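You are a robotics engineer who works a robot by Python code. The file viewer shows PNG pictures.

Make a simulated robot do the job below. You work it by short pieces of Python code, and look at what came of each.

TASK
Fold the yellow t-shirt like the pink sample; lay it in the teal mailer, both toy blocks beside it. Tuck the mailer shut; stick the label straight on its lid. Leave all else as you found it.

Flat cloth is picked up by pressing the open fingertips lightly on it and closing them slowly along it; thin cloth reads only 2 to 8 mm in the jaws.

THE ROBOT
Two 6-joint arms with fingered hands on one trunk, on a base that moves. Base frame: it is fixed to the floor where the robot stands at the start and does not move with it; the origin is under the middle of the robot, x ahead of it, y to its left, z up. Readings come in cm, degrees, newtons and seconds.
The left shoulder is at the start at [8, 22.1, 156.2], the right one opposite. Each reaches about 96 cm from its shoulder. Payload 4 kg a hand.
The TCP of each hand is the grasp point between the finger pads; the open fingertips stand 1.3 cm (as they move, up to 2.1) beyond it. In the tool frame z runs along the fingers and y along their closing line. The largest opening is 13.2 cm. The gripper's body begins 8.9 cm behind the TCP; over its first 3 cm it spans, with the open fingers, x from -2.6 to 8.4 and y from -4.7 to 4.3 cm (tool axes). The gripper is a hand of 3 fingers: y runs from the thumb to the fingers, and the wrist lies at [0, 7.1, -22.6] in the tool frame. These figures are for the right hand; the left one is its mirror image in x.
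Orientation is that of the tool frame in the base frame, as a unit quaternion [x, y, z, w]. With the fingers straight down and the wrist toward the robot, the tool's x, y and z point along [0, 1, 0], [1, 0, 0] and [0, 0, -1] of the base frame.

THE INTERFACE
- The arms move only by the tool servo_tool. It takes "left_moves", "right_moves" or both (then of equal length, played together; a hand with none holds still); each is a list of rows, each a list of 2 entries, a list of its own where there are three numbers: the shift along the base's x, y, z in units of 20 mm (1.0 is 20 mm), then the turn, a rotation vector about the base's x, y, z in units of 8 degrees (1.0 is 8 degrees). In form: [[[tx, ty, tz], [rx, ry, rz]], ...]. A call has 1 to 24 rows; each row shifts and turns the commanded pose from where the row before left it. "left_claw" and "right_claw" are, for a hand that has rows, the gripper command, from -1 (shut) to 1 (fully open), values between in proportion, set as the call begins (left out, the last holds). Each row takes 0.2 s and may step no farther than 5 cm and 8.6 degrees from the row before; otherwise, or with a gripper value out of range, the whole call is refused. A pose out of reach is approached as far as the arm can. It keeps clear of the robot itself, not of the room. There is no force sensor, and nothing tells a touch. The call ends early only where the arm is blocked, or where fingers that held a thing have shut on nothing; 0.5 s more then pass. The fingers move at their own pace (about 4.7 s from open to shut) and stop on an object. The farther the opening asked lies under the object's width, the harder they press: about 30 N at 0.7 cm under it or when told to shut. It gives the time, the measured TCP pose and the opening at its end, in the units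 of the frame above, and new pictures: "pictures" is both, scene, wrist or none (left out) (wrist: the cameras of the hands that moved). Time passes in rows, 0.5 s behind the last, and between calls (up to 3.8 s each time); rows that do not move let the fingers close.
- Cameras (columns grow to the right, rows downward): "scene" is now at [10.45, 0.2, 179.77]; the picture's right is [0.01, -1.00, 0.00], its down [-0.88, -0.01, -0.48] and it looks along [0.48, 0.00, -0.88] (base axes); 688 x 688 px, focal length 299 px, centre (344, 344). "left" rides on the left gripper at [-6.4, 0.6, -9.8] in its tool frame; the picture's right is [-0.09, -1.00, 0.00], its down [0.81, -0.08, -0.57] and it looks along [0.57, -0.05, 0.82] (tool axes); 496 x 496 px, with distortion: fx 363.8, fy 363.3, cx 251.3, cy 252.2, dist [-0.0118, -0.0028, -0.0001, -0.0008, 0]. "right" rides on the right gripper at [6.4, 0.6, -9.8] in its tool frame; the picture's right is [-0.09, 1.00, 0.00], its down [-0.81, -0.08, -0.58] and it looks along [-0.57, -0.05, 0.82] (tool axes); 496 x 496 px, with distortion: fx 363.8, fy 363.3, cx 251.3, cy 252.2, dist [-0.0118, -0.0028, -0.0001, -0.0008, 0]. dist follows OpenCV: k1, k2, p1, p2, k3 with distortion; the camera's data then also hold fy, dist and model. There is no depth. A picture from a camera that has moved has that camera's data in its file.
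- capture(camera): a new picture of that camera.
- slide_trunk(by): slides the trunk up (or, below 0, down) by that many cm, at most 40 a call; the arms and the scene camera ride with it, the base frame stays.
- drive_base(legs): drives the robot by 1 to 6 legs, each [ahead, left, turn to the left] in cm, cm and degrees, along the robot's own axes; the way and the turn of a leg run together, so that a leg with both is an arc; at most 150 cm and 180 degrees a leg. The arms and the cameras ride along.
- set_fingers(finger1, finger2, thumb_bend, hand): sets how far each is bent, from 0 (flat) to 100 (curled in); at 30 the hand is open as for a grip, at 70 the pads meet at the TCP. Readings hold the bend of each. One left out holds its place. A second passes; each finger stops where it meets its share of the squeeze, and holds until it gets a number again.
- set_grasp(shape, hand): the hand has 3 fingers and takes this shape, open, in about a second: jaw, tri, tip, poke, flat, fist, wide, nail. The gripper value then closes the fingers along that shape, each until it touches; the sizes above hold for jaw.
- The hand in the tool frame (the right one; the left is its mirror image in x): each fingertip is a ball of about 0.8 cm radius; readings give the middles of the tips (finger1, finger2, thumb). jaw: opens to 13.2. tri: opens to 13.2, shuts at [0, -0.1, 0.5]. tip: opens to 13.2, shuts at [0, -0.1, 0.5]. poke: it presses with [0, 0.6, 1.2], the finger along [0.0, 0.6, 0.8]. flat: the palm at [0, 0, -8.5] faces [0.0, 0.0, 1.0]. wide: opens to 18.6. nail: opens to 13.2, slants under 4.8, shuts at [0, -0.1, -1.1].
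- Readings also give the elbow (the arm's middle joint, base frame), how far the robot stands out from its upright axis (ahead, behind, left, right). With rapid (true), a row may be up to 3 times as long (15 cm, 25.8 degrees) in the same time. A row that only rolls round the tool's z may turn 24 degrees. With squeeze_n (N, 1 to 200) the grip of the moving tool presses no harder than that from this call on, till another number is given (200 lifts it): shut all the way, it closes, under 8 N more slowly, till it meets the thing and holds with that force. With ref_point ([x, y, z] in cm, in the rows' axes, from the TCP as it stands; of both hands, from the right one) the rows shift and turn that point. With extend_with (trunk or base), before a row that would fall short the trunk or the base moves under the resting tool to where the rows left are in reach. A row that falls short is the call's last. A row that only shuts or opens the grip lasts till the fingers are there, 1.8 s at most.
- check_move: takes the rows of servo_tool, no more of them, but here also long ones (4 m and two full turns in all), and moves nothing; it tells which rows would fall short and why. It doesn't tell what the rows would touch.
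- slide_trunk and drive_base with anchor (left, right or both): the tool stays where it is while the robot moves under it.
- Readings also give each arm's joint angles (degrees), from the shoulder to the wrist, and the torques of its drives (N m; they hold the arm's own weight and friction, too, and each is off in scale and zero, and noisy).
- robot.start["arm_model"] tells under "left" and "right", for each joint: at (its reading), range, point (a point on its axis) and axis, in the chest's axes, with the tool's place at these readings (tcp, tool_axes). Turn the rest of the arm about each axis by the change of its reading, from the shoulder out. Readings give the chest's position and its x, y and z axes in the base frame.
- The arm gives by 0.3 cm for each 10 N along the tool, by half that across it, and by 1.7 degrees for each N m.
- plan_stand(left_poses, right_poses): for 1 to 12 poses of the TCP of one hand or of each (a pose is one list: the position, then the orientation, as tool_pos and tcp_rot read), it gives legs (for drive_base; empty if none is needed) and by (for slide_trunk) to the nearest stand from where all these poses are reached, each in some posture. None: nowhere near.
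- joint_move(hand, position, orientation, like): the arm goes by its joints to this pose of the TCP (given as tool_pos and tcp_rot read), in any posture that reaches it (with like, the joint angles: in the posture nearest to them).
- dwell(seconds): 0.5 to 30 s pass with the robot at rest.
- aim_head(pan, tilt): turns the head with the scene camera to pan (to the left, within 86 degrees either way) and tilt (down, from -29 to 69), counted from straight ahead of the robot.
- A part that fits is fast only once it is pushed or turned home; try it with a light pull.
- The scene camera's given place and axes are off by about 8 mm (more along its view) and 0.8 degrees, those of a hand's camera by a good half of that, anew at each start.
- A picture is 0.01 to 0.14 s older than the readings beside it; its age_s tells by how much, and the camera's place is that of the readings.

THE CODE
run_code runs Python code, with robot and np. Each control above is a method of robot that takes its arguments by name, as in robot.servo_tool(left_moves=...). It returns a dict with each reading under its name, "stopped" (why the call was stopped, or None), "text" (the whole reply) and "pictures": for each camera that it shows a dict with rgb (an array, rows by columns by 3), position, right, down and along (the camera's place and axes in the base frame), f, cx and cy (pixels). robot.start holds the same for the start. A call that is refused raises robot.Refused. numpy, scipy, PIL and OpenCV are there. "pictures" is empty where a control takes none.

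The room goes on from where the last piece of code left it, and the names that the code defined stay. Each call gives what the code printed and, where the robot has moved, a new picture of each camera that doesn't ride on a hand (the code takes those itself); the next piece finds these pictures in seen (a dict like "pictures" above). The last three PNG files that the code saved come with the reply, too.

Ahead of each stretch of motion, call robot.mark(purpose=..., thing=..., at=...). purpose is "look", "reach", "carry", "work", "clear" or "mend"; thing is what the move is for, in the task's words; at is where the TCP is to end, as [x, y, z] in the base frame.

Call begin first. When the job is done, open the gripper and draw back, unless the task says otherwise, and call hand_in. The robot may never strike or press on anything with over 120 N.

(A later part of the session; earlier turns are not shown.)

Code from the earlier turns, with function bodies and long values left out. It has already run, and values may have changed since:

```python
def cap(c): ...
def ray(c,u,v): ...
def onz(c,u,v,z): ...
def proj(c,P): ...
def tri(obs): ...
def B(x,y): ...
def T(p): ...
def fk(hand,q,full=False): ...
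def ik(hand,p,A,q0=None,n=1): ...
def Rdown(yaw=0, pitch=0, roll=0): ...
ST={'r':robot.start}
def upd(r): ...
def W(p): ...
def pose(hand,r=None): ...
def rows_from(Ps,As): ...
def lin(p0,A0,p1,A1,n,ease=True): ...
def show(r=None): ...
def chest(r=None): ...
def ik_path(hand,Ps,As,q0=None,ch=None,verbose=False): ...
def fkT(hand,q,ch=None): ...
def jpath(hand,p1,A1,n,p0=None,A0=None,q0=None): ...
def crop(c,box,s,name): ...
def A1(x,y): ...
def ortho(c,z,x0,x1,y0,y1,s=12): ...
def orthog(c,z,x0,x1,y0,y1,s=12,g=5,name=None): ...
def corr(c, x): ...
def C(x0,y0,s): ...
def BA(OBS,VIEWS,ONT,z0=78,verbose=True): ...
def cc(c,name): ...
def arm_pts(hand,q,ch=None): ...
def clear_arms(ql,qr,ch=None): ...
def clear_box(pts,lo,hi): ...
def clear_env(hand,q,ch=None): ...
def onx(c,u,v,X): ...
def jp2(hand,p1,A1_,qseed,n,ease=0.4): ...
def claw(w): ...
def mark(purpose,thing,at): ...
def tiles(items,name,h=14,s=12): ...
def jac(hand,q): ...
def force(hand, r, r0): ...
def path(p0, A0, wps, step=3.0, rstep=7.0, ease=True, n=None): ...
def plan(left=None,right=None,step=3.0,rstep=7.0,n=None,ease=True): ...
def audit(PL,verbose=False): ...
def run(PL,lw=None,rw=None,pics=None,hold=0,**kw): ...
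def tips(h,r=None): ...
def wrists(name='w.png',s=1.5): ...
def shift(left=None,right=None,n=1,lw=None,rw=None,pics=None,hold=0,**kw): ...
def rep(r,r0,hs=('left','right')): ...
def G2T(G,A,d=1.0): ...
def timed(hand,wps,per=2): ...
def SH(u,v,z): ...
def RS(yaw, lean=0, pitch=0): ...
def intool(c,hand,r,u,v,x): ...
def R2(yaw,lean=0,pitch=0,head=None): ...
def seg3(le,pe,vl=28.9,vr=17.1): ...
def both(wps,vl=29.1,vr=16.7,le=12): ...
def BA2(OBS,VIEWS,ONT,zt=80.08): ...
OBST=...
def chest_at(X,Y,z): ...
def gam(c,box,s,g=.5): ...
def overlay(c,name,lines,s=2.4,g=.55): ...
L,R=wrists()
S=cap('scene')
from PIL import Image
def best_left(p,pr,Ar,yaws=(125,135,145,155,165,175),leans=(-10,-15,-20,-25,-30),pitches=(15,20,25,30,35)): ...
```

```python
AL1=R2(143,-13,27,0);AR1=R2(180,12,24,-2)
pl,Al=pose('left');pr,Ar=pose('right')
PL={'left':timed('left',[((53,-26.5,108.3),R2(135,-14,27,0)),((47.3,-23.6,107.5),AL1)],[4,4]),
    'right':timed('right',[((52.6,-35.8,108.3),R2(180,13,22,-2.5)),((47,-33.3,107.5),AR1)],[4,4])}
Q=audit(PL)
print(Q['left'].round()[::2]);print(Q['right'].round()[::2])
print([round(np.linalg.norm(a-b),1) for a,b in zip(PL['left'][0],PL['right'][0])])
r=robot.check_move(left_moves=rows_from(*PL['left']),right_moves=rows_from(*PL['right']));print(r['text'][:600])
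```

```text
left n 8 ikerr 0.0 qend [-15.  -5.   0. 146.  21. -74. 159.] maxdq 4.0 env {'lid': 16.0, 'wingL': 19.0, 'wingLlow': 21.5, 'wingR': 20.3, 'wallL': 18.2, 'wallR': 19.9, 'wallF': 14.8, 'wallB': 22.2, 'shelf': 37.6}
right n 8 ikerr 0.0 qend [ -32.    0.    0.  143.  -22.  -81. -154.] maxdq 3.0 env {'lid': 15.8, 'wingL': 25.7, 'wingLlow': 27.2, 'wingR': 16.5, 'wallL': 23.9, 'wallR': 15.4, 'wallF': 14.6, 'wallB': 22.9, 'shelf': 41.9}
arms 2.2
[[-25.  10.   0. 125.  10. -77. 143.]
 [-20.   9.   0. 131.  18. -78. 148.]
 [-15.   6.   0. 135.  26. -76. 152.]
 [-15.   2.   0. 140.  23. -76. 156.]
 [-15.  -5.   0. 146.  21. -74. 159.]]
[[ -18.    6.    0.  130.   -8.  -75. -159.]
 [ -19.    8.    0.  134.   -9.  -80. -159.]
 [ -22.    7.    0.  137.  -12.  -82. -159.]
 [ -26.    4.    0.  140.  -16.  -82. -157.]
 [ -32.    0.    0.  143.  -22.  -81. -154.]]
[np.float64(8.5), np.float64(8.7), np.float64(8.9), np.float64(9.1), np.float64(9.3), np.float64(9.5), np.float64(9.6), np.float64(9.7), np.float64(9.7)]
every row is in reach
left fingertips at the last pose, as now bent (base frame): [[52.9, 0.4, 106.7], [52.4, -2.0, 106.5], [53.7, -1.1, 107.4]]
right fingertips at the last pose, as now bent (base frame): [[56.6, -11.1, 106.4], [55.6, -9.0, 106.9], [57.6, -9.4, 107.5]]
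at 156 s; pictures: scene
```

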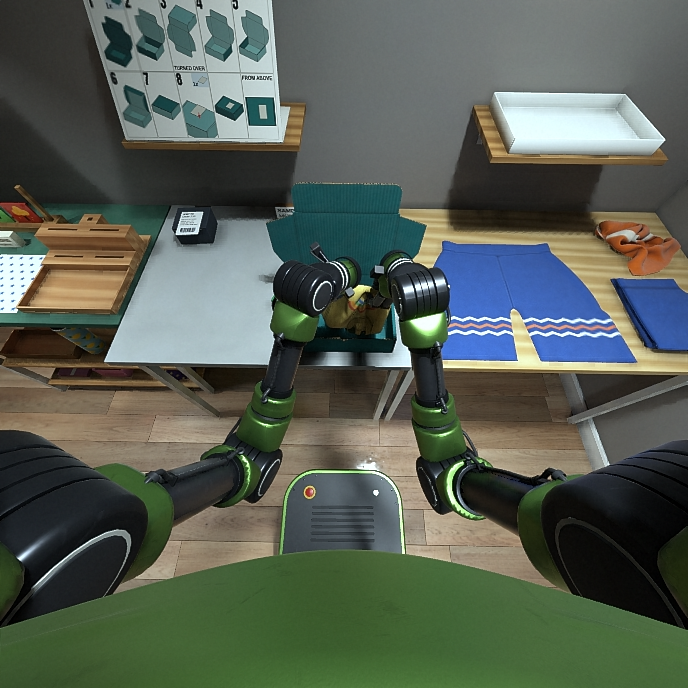

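```python
mark('mend','yellow t-shirt',(47,-33.3,107.5))
r0=ST['r']
r=run(PL);print(r['stopped']);show()
L,R=wrists();S=cap('scene')
Image.fromarray(gam(S,(270,270,410,385),9,.6)).save('s.png')
Image.fromarray(np.hstack([gam(L,(0,0,496,496),1.8,.6),gam(R,(0,0,496,496),1.8,.55)])).save('w.png')
```

```text
None
t 158.1 base [  0.74 -29.72] 25.1 chest z 137.2
left [ 47.26 -23.61 107.48] z [ 0.44 -0.23 -0.87] y [-0.65  0.59 -0.48] w 0.0 q [-14.9, -4.9, 0.0, 145.9, 20.7, -74.2, 159.5]
right [ 47.07 -33.34 107.46] z [ 0.4   0.2  -0.89] y [-0.91  0.03 -0.41] w 0.2 q [-32.2, -0.3, 0.0, 143.5, -21.7, -80.9, -153.6]
at 160 s; pictures: scene, s.png, w.png
```

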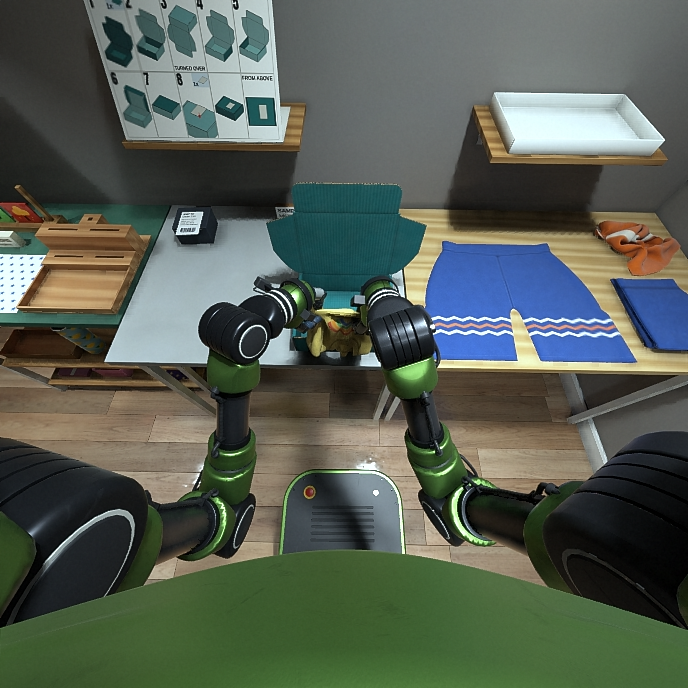

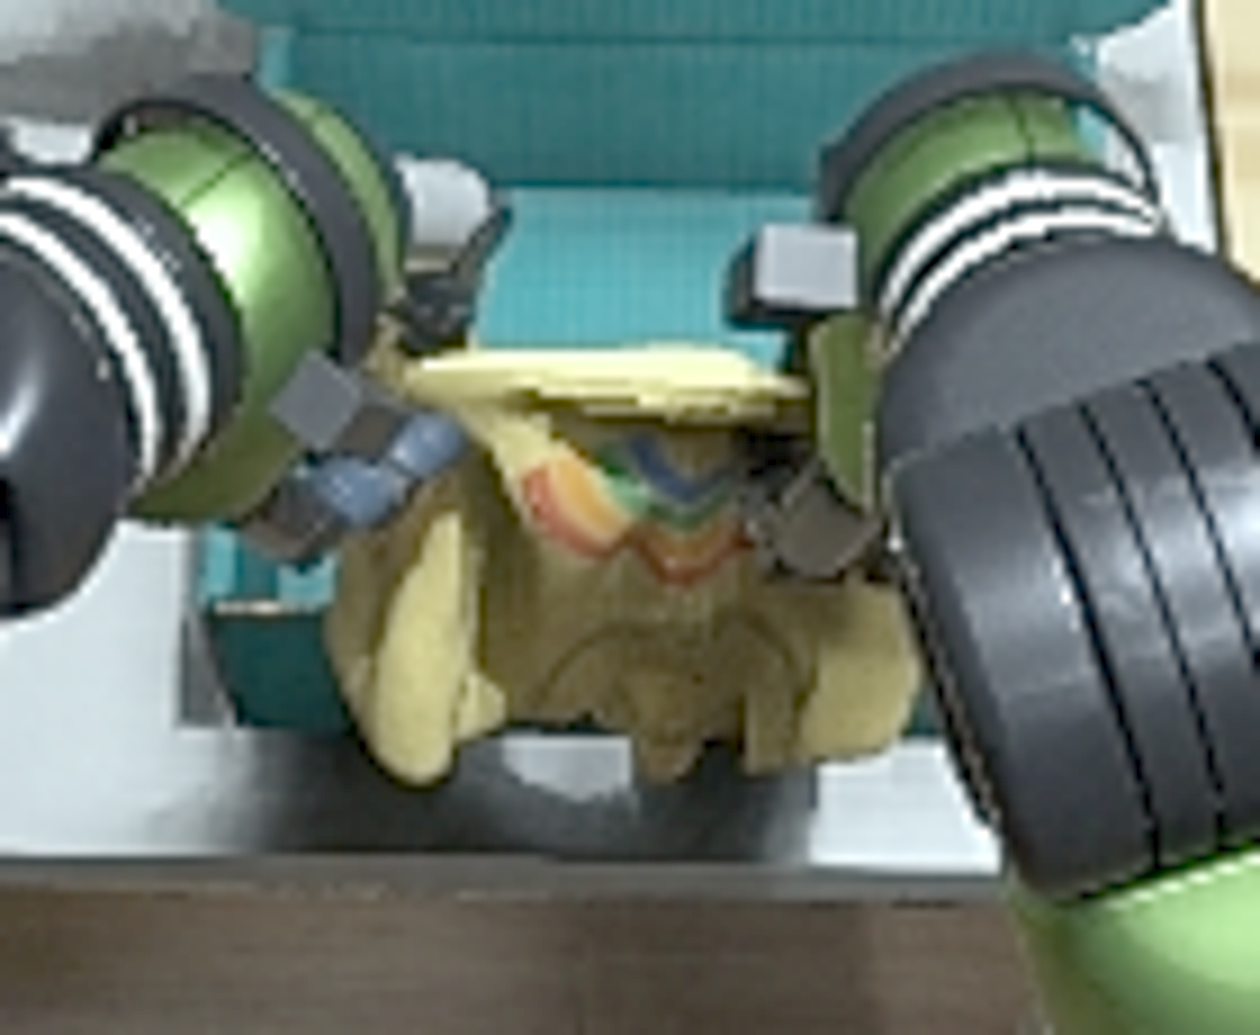

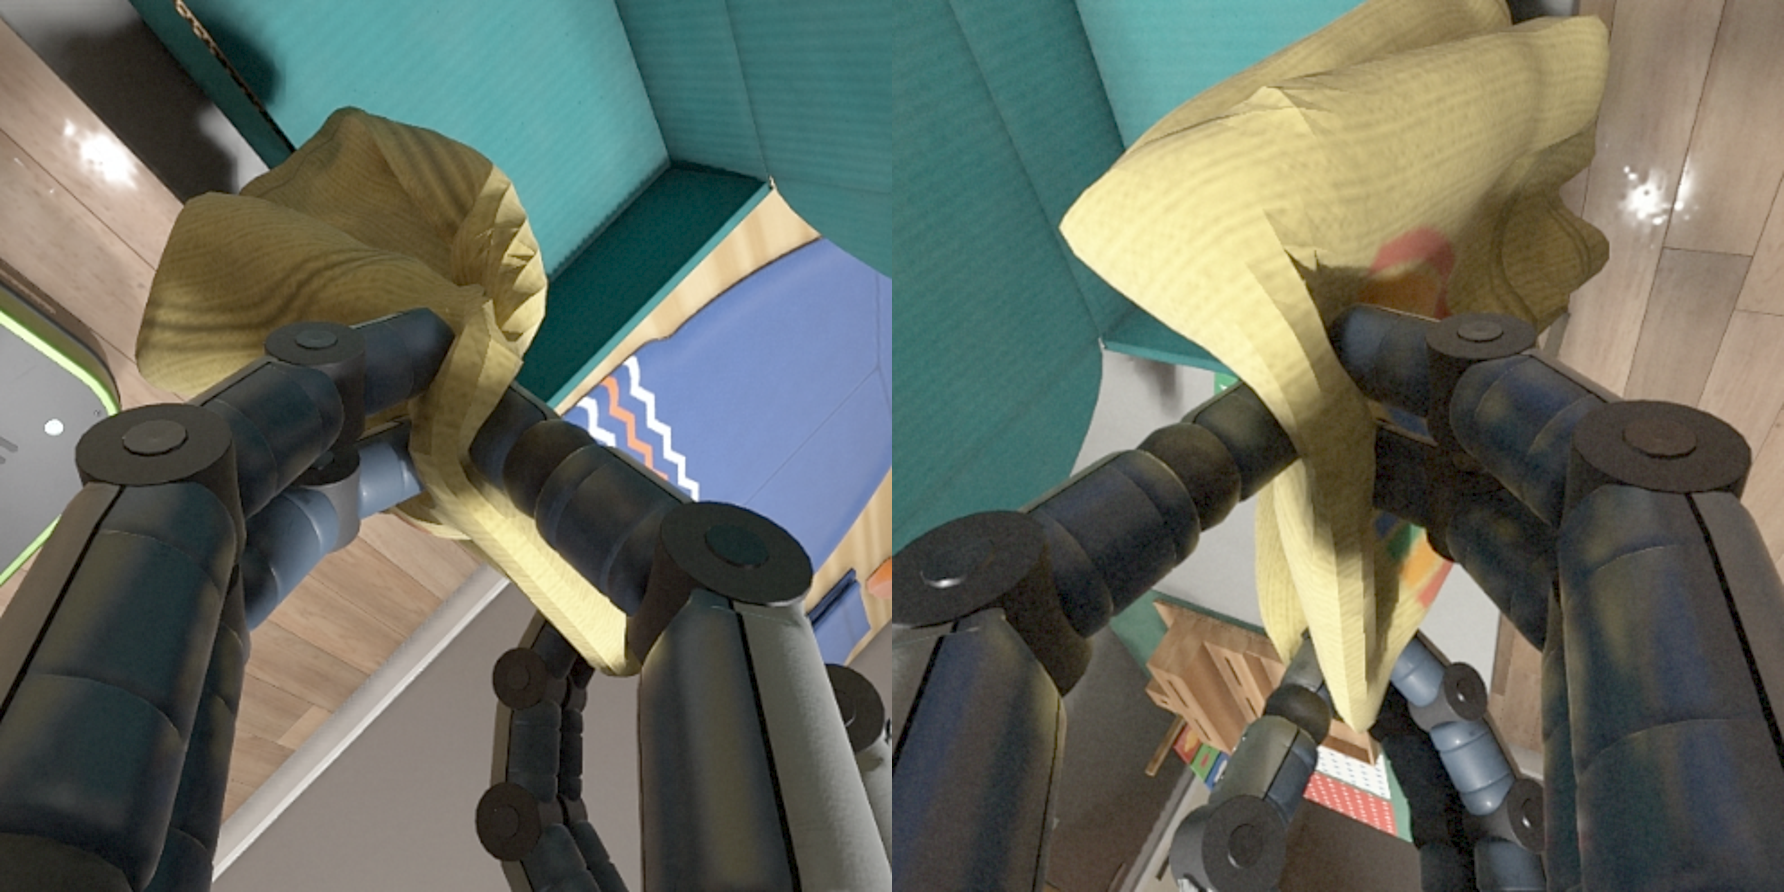

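```python
show()
L,R=wrists();S=cap('scene')
cl=cc(L,'left');cr=cc(R,'right');cs=cc(S,'scene')
np.set_printoptions(precision=1,suppress=True)
for nm,(u,v) in {'lowcorner':(350/1.8,110/1.8),'up1':(190/1.8,197/1.8),'up2':(138/1.8,355/1.8),'curl':(495/1.8,165/1.8),'curl2':(545/1.8,270/1.8)}.items():
    print(nm,[T(onz(cl,u,v,z)) for z in (88,92,96,100,104)])
f=C(270,270,9)
for nm,uv in {'flute':f(420,780),'leftmost':f(330,620),'collar':f(665,778),'rightsh':f(900,740)}.items():
    print(nm,[T(onz(cs,*uv,z)) for z in (88,90,92,96)])
for nm,(u,v) in {'corner':((1062-893)/1.8,228/1.8),'upsh':((1605-893)/1.8,20/1.8),'collar':((1608-893)/1.8,245/1.8)}.items():
    print(nm,[T(onz(cr,u,v,z)) for z in (88,90,92,104,106)])
Image.fromarray(gam(L,(40,20,360,340),4,.5)).save('l.png')
```

```text
t 158.1 base [  0.74 -29.72] 25.1 chest z 137.2
left [ 47.26 -23.61 107.48] z [ 0.44 -0.23 -0.87] y [-0.65  0.59 -0.48] w 0.0 q [-14.9, -4.9, 0.0, 145.9, 20.7, -74.2, 159.5]
right [ 47.07 -33.34 107.46] z [ 0.4   0.2  -0.89] y [-0.91  0.03 -0.41] w 0.2 q [-32.2, -0.3, 0.0, 143.5, -21.7, -80.9, -153.6]
lowcorner [array([ 54.8, -23.8,  88. ]), array([ 53.6, -22.7,  92. ]), array([ 52.5, -21.6,  96. ]), array([ 51.3, -20.5, 100. ]), array([ 50.2, -19.4, 104. ])]
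up1 [array([ 47.4, -22. ,  88. ]), array([ 47.2, -21.1,  92. ]), array([ 47.1, -20.3,  96. ]), array([ 47. , -19.4, 100. ]), array([ 46.8, -18.5, 104. ])]
up2 [array([ 41.1, -24.9,  88. ]), array([ 41.9, -23.7,  92. ]), array([ 42.6, -22.4,  96. ]), array([ 43.3, -21.1, 100. ]), array([ 44.1, -19.9, 104. ])]
curl [array([ 59.1, -30.2,  88. ]), array([ 57.4, -28.2,  92. ]), array([ 55.6, -26.2,  96. ]), array([ 53.9, -24.2, 100. ]), array([ 52.1, -22.2, 104. ])]
curl2 [array([ 58.7, -36.8,  88. ]), array([ 57. , -33.9,  92. ]), array([ 55.3, -31. ,  96. ]), array([ 53.6, -28.1, 100. ]), array([ 51.9, -25.2, 104. ])]
flute [array([ 46.1, -22.6,  88. ]), array([ 45.1, -22.8,  90. ]), array([ 44.2, -23.1,  92. ]), array([ 42.2, -23.5,  96. ])]
leftmost [array([ 51.5, -19.6,  88. ]), array([ 50.4, -19.9,  90. ]), array([ 49.3, -20.2,  92. ]), array([ 47.1, -20.8,  96. ])]
collar [array([ 46.2, -29.9,  88. ]), array([ 45.2, -29.9,  90. ]), array([ 44.3, -30. ,  92. ]), array([ 42.3, -30. ,  96. ])]
rightsh [array([ 47.5, -37. ,  88. ]), array([ 46.5, -36.8,  90. ]), array([ 45.5, -36.6,  92. ]), array([ 43.5, -36.2,  96. ])]
corner [array([ 74.2, -24.6,  88. ]), array([ 71.8, -25.9,  90. ]), array([ 69.4, -27.1,  92. ]), array([ 55. , -34.6, 104. ]), array([ 52.5, -35.9, 106. ])]
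upsh [array([ 44.9, -34.6,  88. ]), array([ 44.7, -35.1,  90. ]), array([ 44.5, -35.6,  92. ]), array([ 43.3, -38.6, 104. ]), array([ 43.1, -39.1, 106. ])]
collar [array([ 43.6, -26.5,  88. ]), array([ 43.5, -27.6,  90. ]), array([ 43.4, -28.8,  92. ]), array([ 42.8, -35.4, 104. ]), array([ 42.7, -36.5, 106. ])]
at 160 s; pictures: w.png, l.png
```

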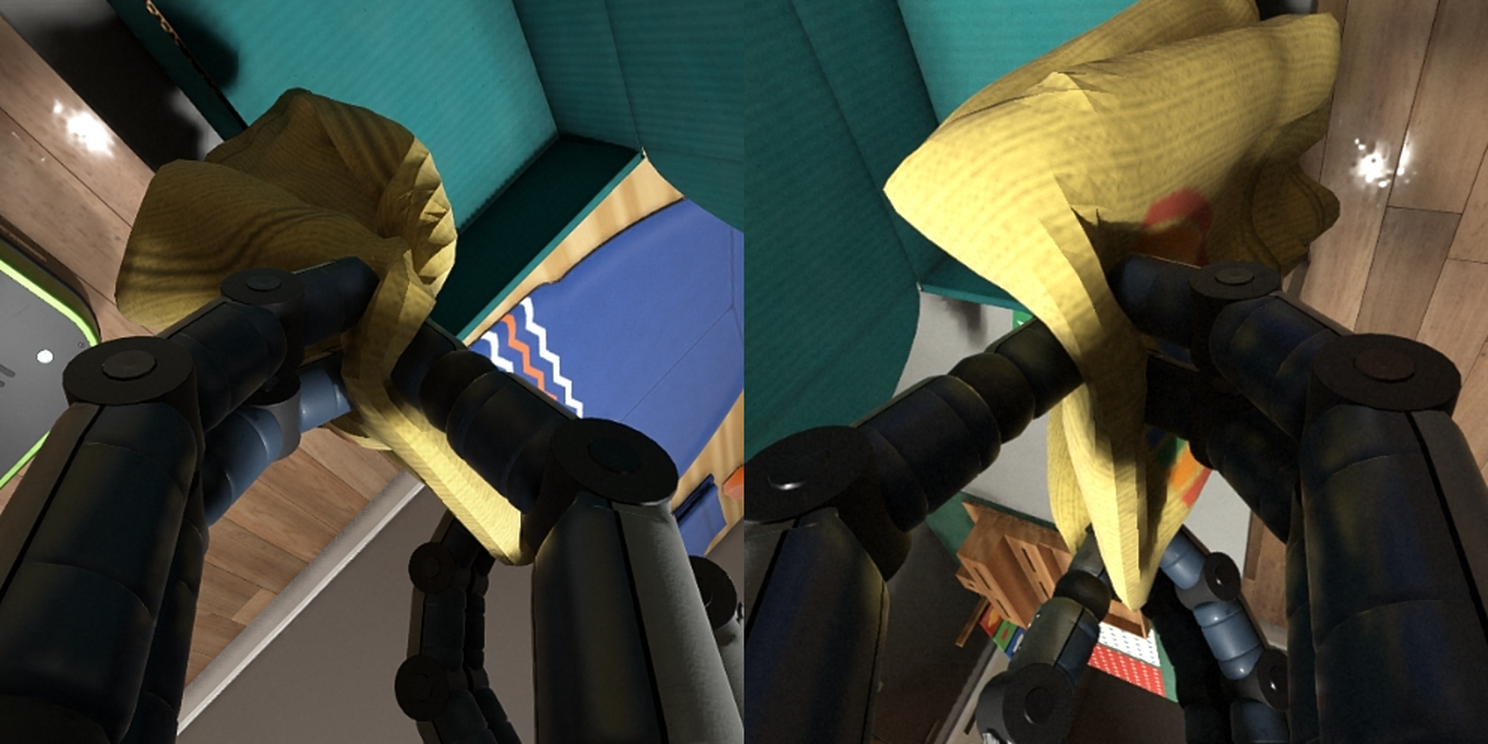

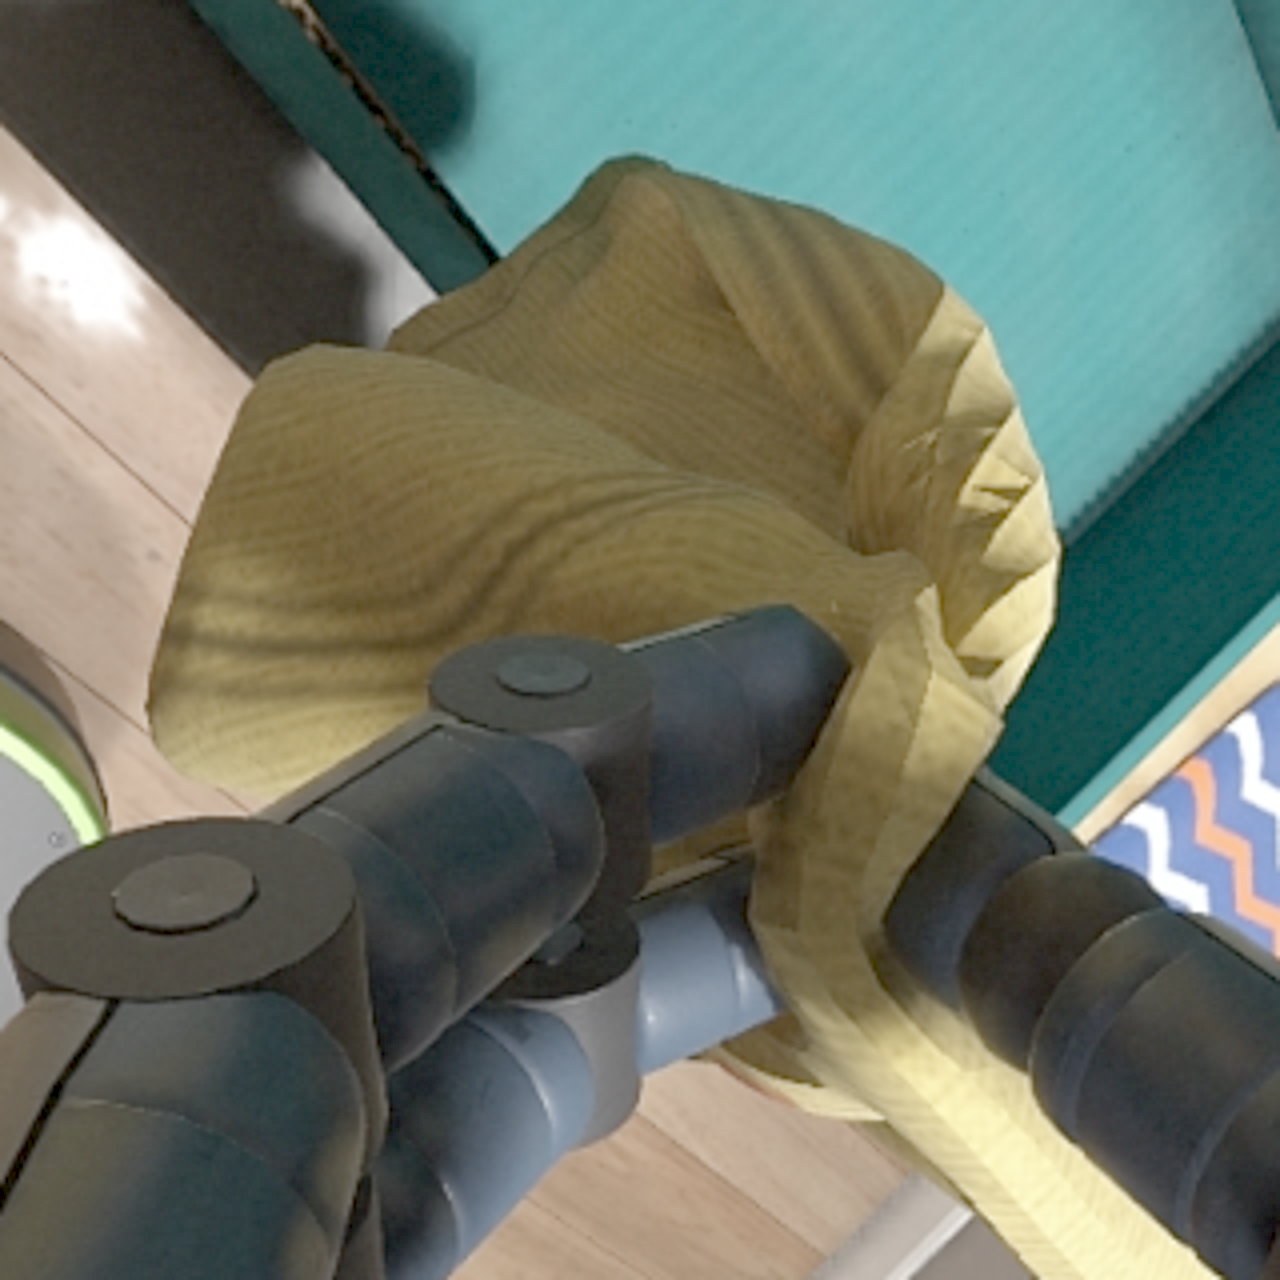

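```python
np.set_printoptions(precision=2,suppress=True)
wl=[((44.0,-21.3,106.0),R2(143,-13,18,0)),((44.8,-21.3,101.5),R2(146,-13,16,0)),((50,-26.2,99.5),R2(150,-13,16,0)),((57,-27.5,95.5),R2(152,-12,18,0))]
wr=[((43.8,-30.9,106.0),R2(180,12,16,-2)),((44.6,-30.9,101.5),R2(180,11,15,-2)),((49.8,-35.8,99.5),R2(180,10,15,-2)),((56.8,-37.1,95.5),R2(180,8,17,-1))]
per=[3,3,5,4]
PL={'left':timed('left',wl,per),'right':timed('right',wr,per)}
Q=audit(PL)
print(Q['left'].round()[::2]);print(Q['right'].round()[::2])
print([round(float(np.linalg.norm(a-b)),1) for a,b in zip(PL['left'][0],PL['right'][0])])
r=robot.check_move(left_moves=rows_from(*PL['left']),right_moves=rows_from(*PL['right']));print(r['text'][:600])
```

```text
left n 15 ikerr 0.63 qend [-18.   4.   0. 116.  13. -60. 169.] maxdq 4.0 env {'lid': 14.3, 'wingL': 15.1, 'wingLlow': 17.7, 'wingR': 20.3, 'wallL': 11.1, 'wallR': 15.4, 'wallF': 6.9, 'wallB': 16.7, 'shelf': 36.6}
right n 15 ikerr 0.0 qend [ -19.    4.    0.  118.  -12.  -65. -159.] maxdq 4.0 env {'lid': 14.0, 'wingL': 24.3, 'wingLlow': 24.7, 'wingR': 14.8, 'wallL': 18.5, 'wallR': 7.6, 'wallF': 6.7, 'wallB': 16.8, 'shelf': 41.4}
arms 5.1
[[-14.  -5.   0. 145.  21. -74. 159.]
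 [-11.  -5.   0. 147.  25. -81. 161.]
 [-10.  -7.   0. 146.  25. -82. 162.]
 [-10.  -9.   0. 142.  24. -77. 162.]
 [-13.  -7.   0. 139.  20. -74. 165.]
 [-17.  -4.   0. 134.  16. -71. 169.]
 [-18.  -1.   0. 128.  14. -68. 170.]
 [-18.   2.   0. 120.  13. -63. 170.]]
[[ -32.    0.    0.  143.  -21.  -81. -154.]
 [ -37.    1.    0.  143.  -24.  -88. -151.]
 [ -37.    0.    0.  141.  -23.  -88. -149.]
 [ -36.   -2.    0.  137.  -23.  -83. -148.]
 [ -32.   -2.    0.  135.  -20.  -80. -150.]
 [ -26.   -2.    0.  133.  -16.  -78. -154.]
 [ -22.   -0.    0.  129.  -13.  -74. -157.]
 [ -20.    2.    0.  122.  -12.  -69. -159.]]
[9.7, 9.7, 9.6, 9.6, 9.6, 9.6, 9.6, 9.6, 9.6, 9.6, 9.6, 9.6, 9.6, 9.6, 9.6, 9.6]
left hand would fall short: row 1, 2 (row 1: joint 3 at its end (1 is at the shoulder); short by 1.1 cm and 1.0 degrees; another posture of the arm reaches the last pose; with extend_with the robot looks for a place from which the rows are in reach)
left fingertips at the last pose, as now bent (base frame): [[63.2, 0.9, 94.6], [62.9, -1.5, 94.8], [64.2, -0.3, 95.3]]
right fingertips at the last pose, as now bent (base frame): [[66.9, -10.4, 94.6], [66.0, -8.2, 95.0], [68.0, -8.6, 95.4]]
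at 160 s; pictures: scene
```

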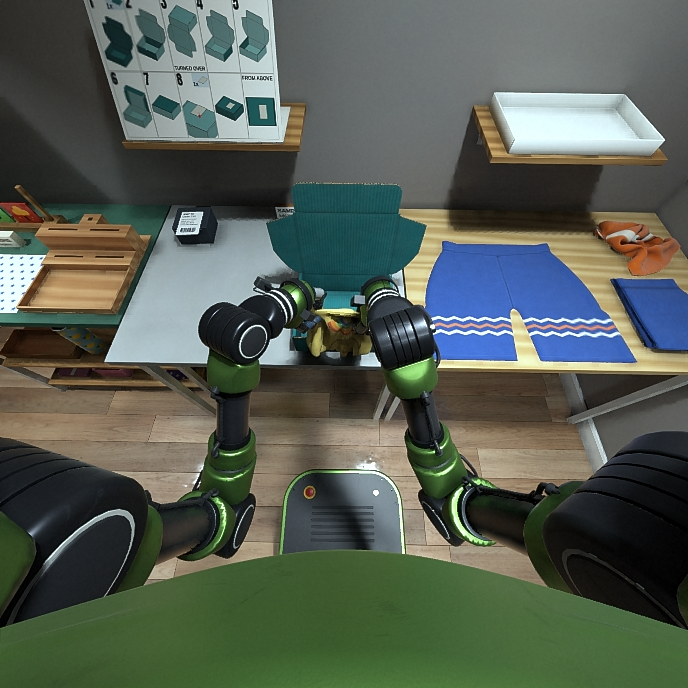

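```python
wl=[((46.3,-22.8,106.8),R2(143,-13,20,0)),((44.0,-21.3,104.6),R2(142,-13,14,0)),((44.8,-21.3,101.5),R2(144,-13,14,0)),((50,-26.2,99.5),R2(146,-13,16,0)),((57,-27.5,95.5),R2(149,-12,18,0))]
wr=[((46.1,-32.5,106.8),R2(180,12,18,-2)),((43.8,-30.9,104.6),R2(180,12,14,-2)),((44.6,-30.9,101.5),R2(180,11,14,-2)),((49.8,-35.8,99.5),R2(180,10,15,-2)),((56.8,-37.1,95.5),R2(180,8,17,-1))]
per=[1,3,2,5,4]
PL={'left':timed('left',wl,per),'right':timed('right',wr,per)}
Q=audit(PL)
print(Q['left'].round()[:6]);print(Q['left'][:,6].max())
r=robot.check_move(left_moves=rows_from(*PL['left']),right_moves=rows_from(*PL['right']));print(r['text'][:300])
if r['text'].startswith('every row'):
    mark('mend','yellow t-shirt',(56.8,-37.1,95.5))
    r=run(PL);print(r['stopped']);show()
    L,R=wrists();S=cap('scene')
    Image.fromarray(gam(S,(280,270,420,385),9,.6)).save('s.png')
    Image.fromarray(np.hstack([gam(L,(0,0,496,496),1.8,.55),gam(R,(0,0,496,496),1.8,.55)])).save('w.png')
```

```text
left n 15 ikerr 0.0 qend [-17.   4.   0. 116.  16. -60. 165.] maxdq 8.0 env {'lid': 14.4, 'wingL': 14.9, 'wingLlow': 17.5, 'wingR': 20.3, 'wallL': 11.1, 'wallR': 15.4, 'wallF': 6.9, 'wallB': 16.7, 'shelf': 36.3}
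right n 15 ikerr 0.0 qend [ -19.    4.    0.  118.  -12.  -65. -159.] maxdq 7.0 env {'lid': 14.0, 'wingL': 24.3, 'wingLlow': 24.7, 'wingR': 14.8, 'wallL': 18.5, 'wallR': 7.6, 'wallF': 6.7, 'wallB': 16.8, 'shelf': 41.4}
arms 5.1
[[-14.  -5.   0. 145.  21. -74. 159.]
 [-12.  -2.   0. 145.  23. -82. 163.]
 [-11.  -3.   0. 145.  24. -84. 162.]
 [-10.  -4.   0. 146.  26. -85. 162.]
 [ -9.  -4.   0. 145.  27. -86. 162.]
 [ -9.  -6.   0. 143.  26. -83. 162.]]
165.82190079197386
every row is in reach
left fingertips at the last pose, as now bent (base frame): [[63.2, 1.0, 94.6], [62.9, -1.4, 94.7], [64.2, -0.4, 95.3]]
right fingertips at the last pose, as now bent (base frame): [[66.9, -10.4, 94.6], [66.0, -8.2, 95.0], [68.0, -8.6, 95.4]]
None
t 163.6 base [  0.74 -29.72] 25.1 chest z 137.2
left [ 57.06 -27.47  95.45] z [ 0.3  -0.2  -0.93] y [-0.78  0.5  -0.36] w 0.0 q [-17.6, 3.9, 0.0, 116.3, 15.6, -60.5, 165.1]
right [ 56.77 -37.07  95.51] z [ 0.29  0.13 -0.95] y [-0.96  0.02 -0.29] w 0.2 q [-19.2, 3.0, 0.0, 119.0, -12.2, -65.5, -158.7]
at 164 s; pictures: scene, s.png, w.png
```

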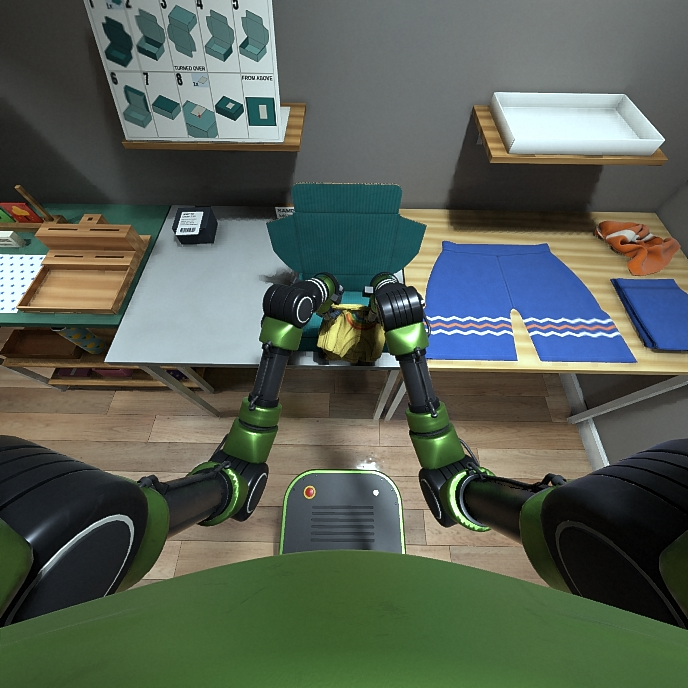

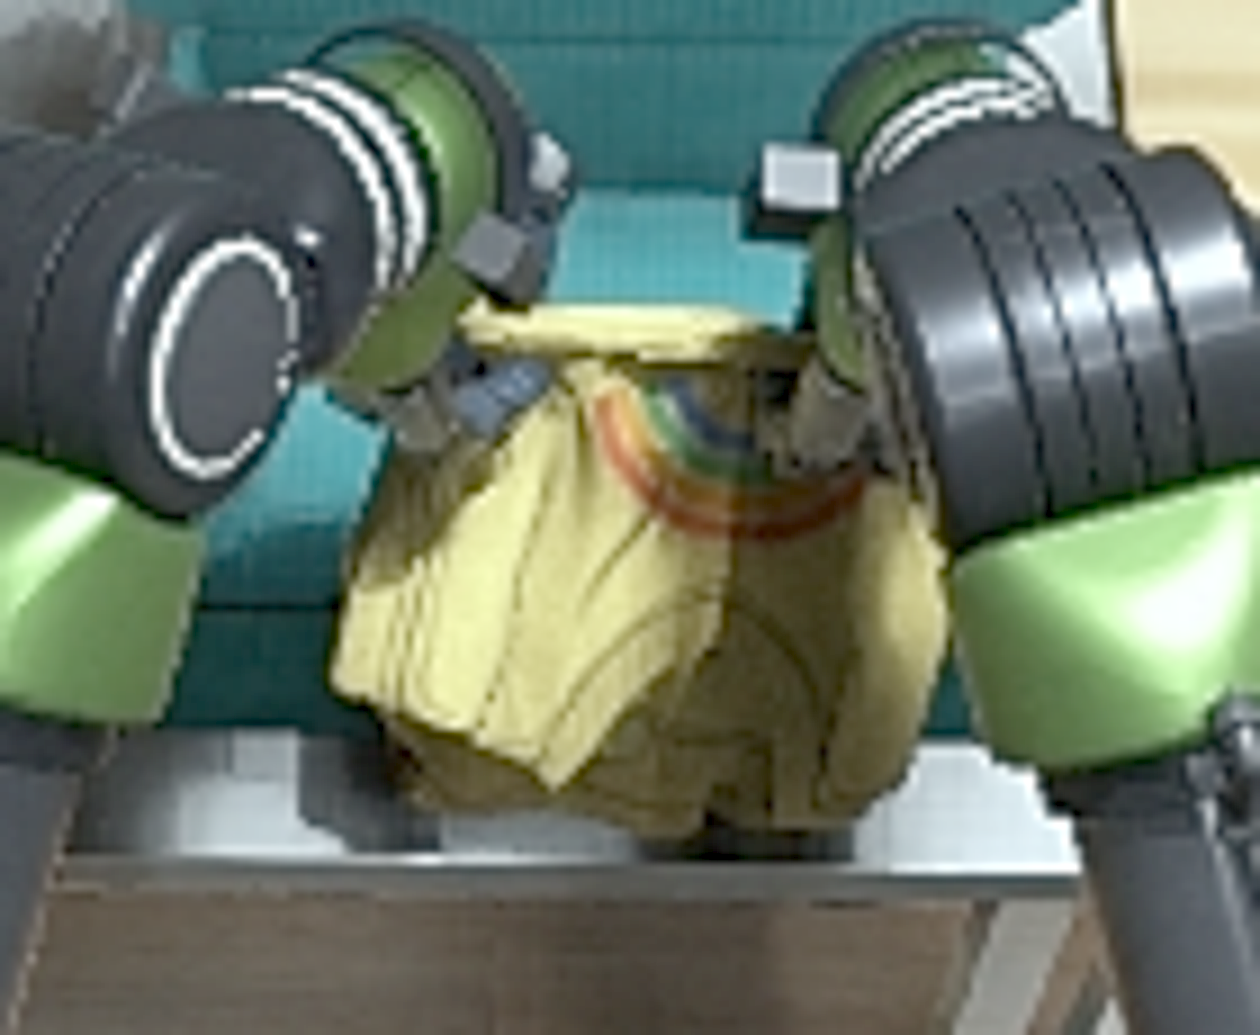

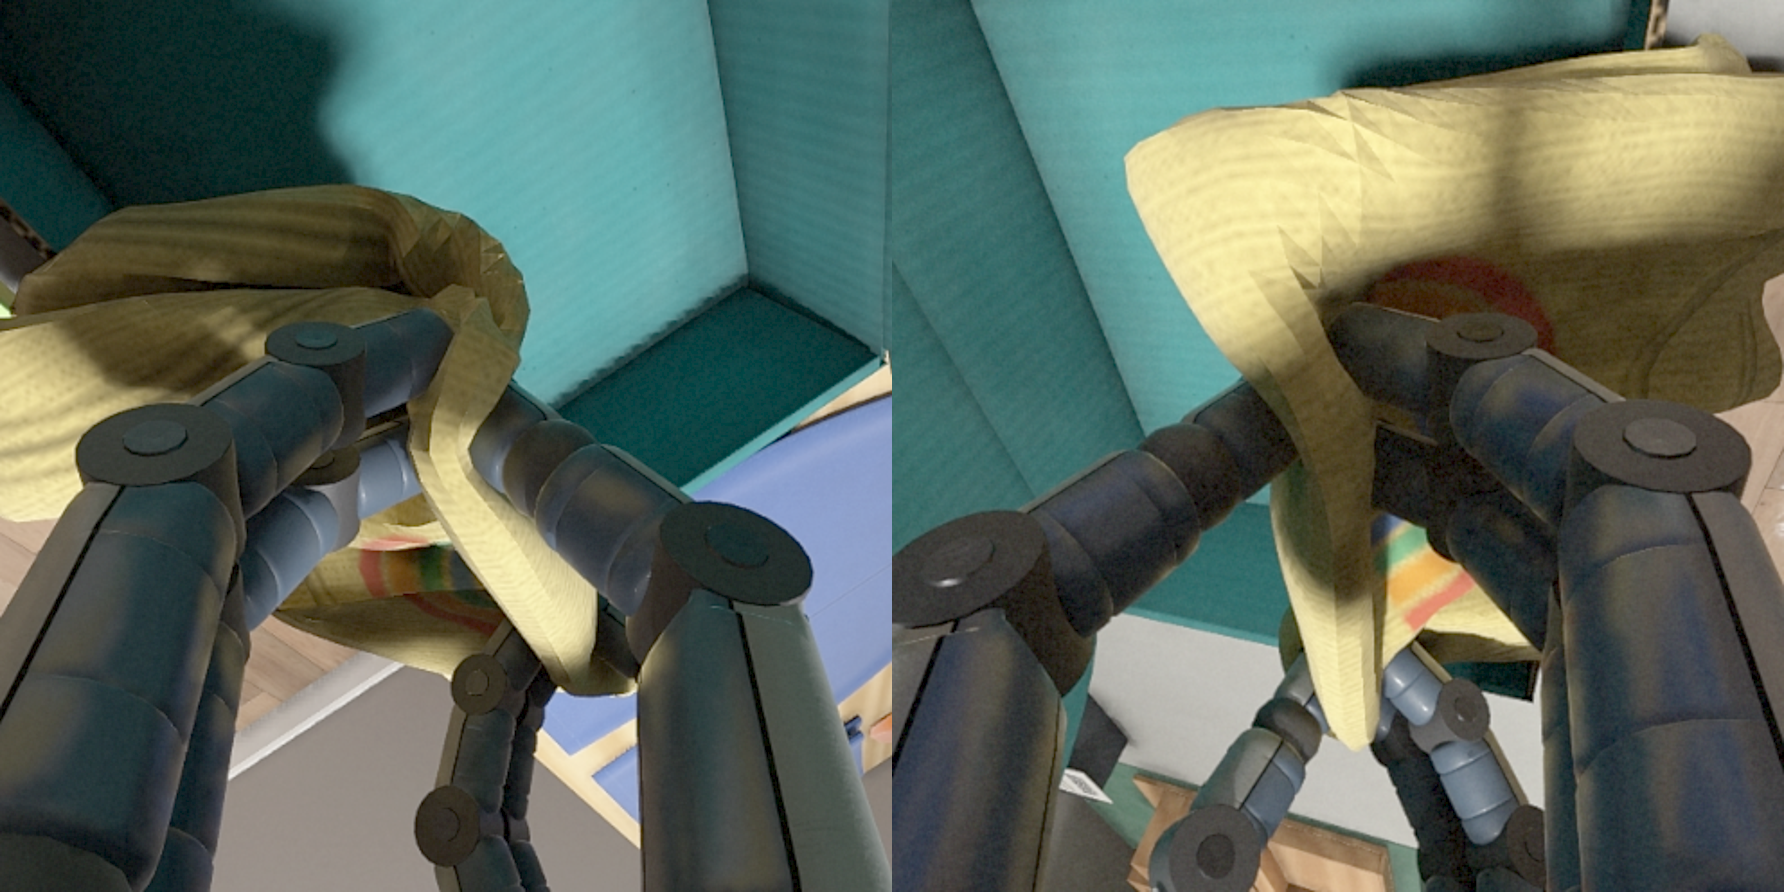

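```python
f=C(280,270,9);cs=cc(S,'scene')
print([T(onz(cs,*f(*uv),z)) for uv,z in (((335,690),88),((345,590),89),((945,590),89),((900,780),84),((400,790),82),((555,788),88))])
wl=[((64.5,-27.6,90.5),R2(152,-12,22,0)),((69.5,-27.6,87.3),R2(155,-13,26,0)),((70.6,-27.6,83.4),R2(157,-13,27,0))]
wr=[((64.3,-37.2,90.5),R2(180,7,21,-1)),((69.3,-37.2,87.3),R2(180,6,25,-1)),((70.4,-37.2,83.4),R2(180,5,26,-1))]
per=[4,4,4]
PL={'left':timed('left',wl,per),'right':timed('right',wr,per)}
Q=audit(PL)
print(Q['left'][:,6].max(),Q['right'][:,6].min())
r=robot.check_move(left_moves=rows_from(*PL['left']),right_moves=rows_from(*PL['right']));print(r['text'][:300])
```

```text
[array([ 49.13, -22.66,  88.  ]), array([ 52.06, -22.9 ,  89.  ]), array([ 52.18, -41.21,  89.  ]), array([ 48.16, -40.16,  84.  ]), array([ 48.66, -24.3 ,  82.  ]), array([ 45.88, -29.36,  88.  ])]
left n 12 ikerr 0.0 qend [-14.  16.   0.  76.  28. -25. 151.] maxdq 5.0 env {'lid': 1.5, 'wingL': 3.8, 'wingLlow': 3.6, 'wingR': 13.9, 'wallL': 2.1, 'wallR': 13.7, 'wallF': 5.5, 'wallB': 1.6, 'shelf': 29.2}
right n 12 ikerr 0.0 qend [ -16.   15.    0.   79.  -24.  -30. -149.] maxdq 5.0 env {'lid': 1.3, 'wingL': 18.7, 'wingLlow': 18.6, 'wingR': 4.4, 'wallL': 17.8, 'wallR': 1.2, 'wallF': 6.4, 'wallB': 1.4, 'shelf': 35.1}
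arms 4.7
164.87655487109456 -158.82357582884978
every row is in reach
left fingertips at the last pose, as now bent (base frame): [[75.5, 6.6, 82.6], [75.4, 4.2, 82.7], [76.5, 5.4, 83.4]]
right fingertips at the last pose, as now bent (base frame): [[79.4, -4.6, 82.5], [78.4, -2.4, 82.7], [80.3, -2.9, 83.4]]
at 164 s; pictures: scene
```

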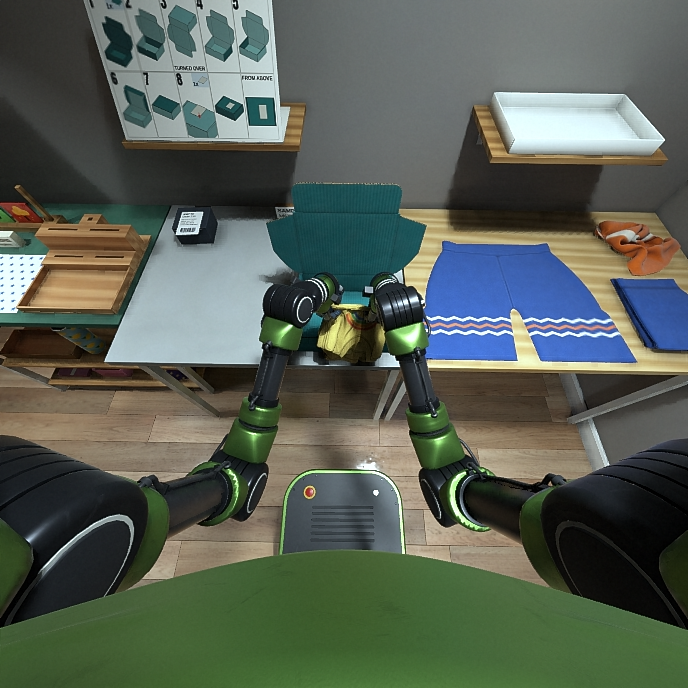

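```python
mark('carry','yellow t-shirt',(70.4,-37.2,83.4))
r0=ST['r']
r=run(PL);print(r['stopped']);show()
L,R=wrists();S=cap('scene')
Image.fromarray(gam(S,(280,255,420,370),9,.6)).save('s.png')
Image.fromarray(np.hstack([gam(L,(0,0,496,496),1.8,.55),gam(R,(0,0,496,496),1.8,.55)])).save('w.png')
```

```text
None
t 166.9 base [  0.74 -29.72] 25.1 chest z 137.2
left [ 70.5  -27.66  83.44] z [ 0.45 -0.22 -0.87] y [-0.78  0.38 -0.5 ] w 0.0 q [-14.6, 15.2, 0.0, 77.1, 26.1, -24.9, 152.4]
right [ 70.33 -37.18  83.49] z [ 0.44  0.08 -0.89] y [-0.9   0.02 -0.44] w 0.2 q [-16.2, 14.2, 0.0, 80.2, -23.8, -30.7, -149.0]
at 167 s; pictures: scene, s.png, w.png
```

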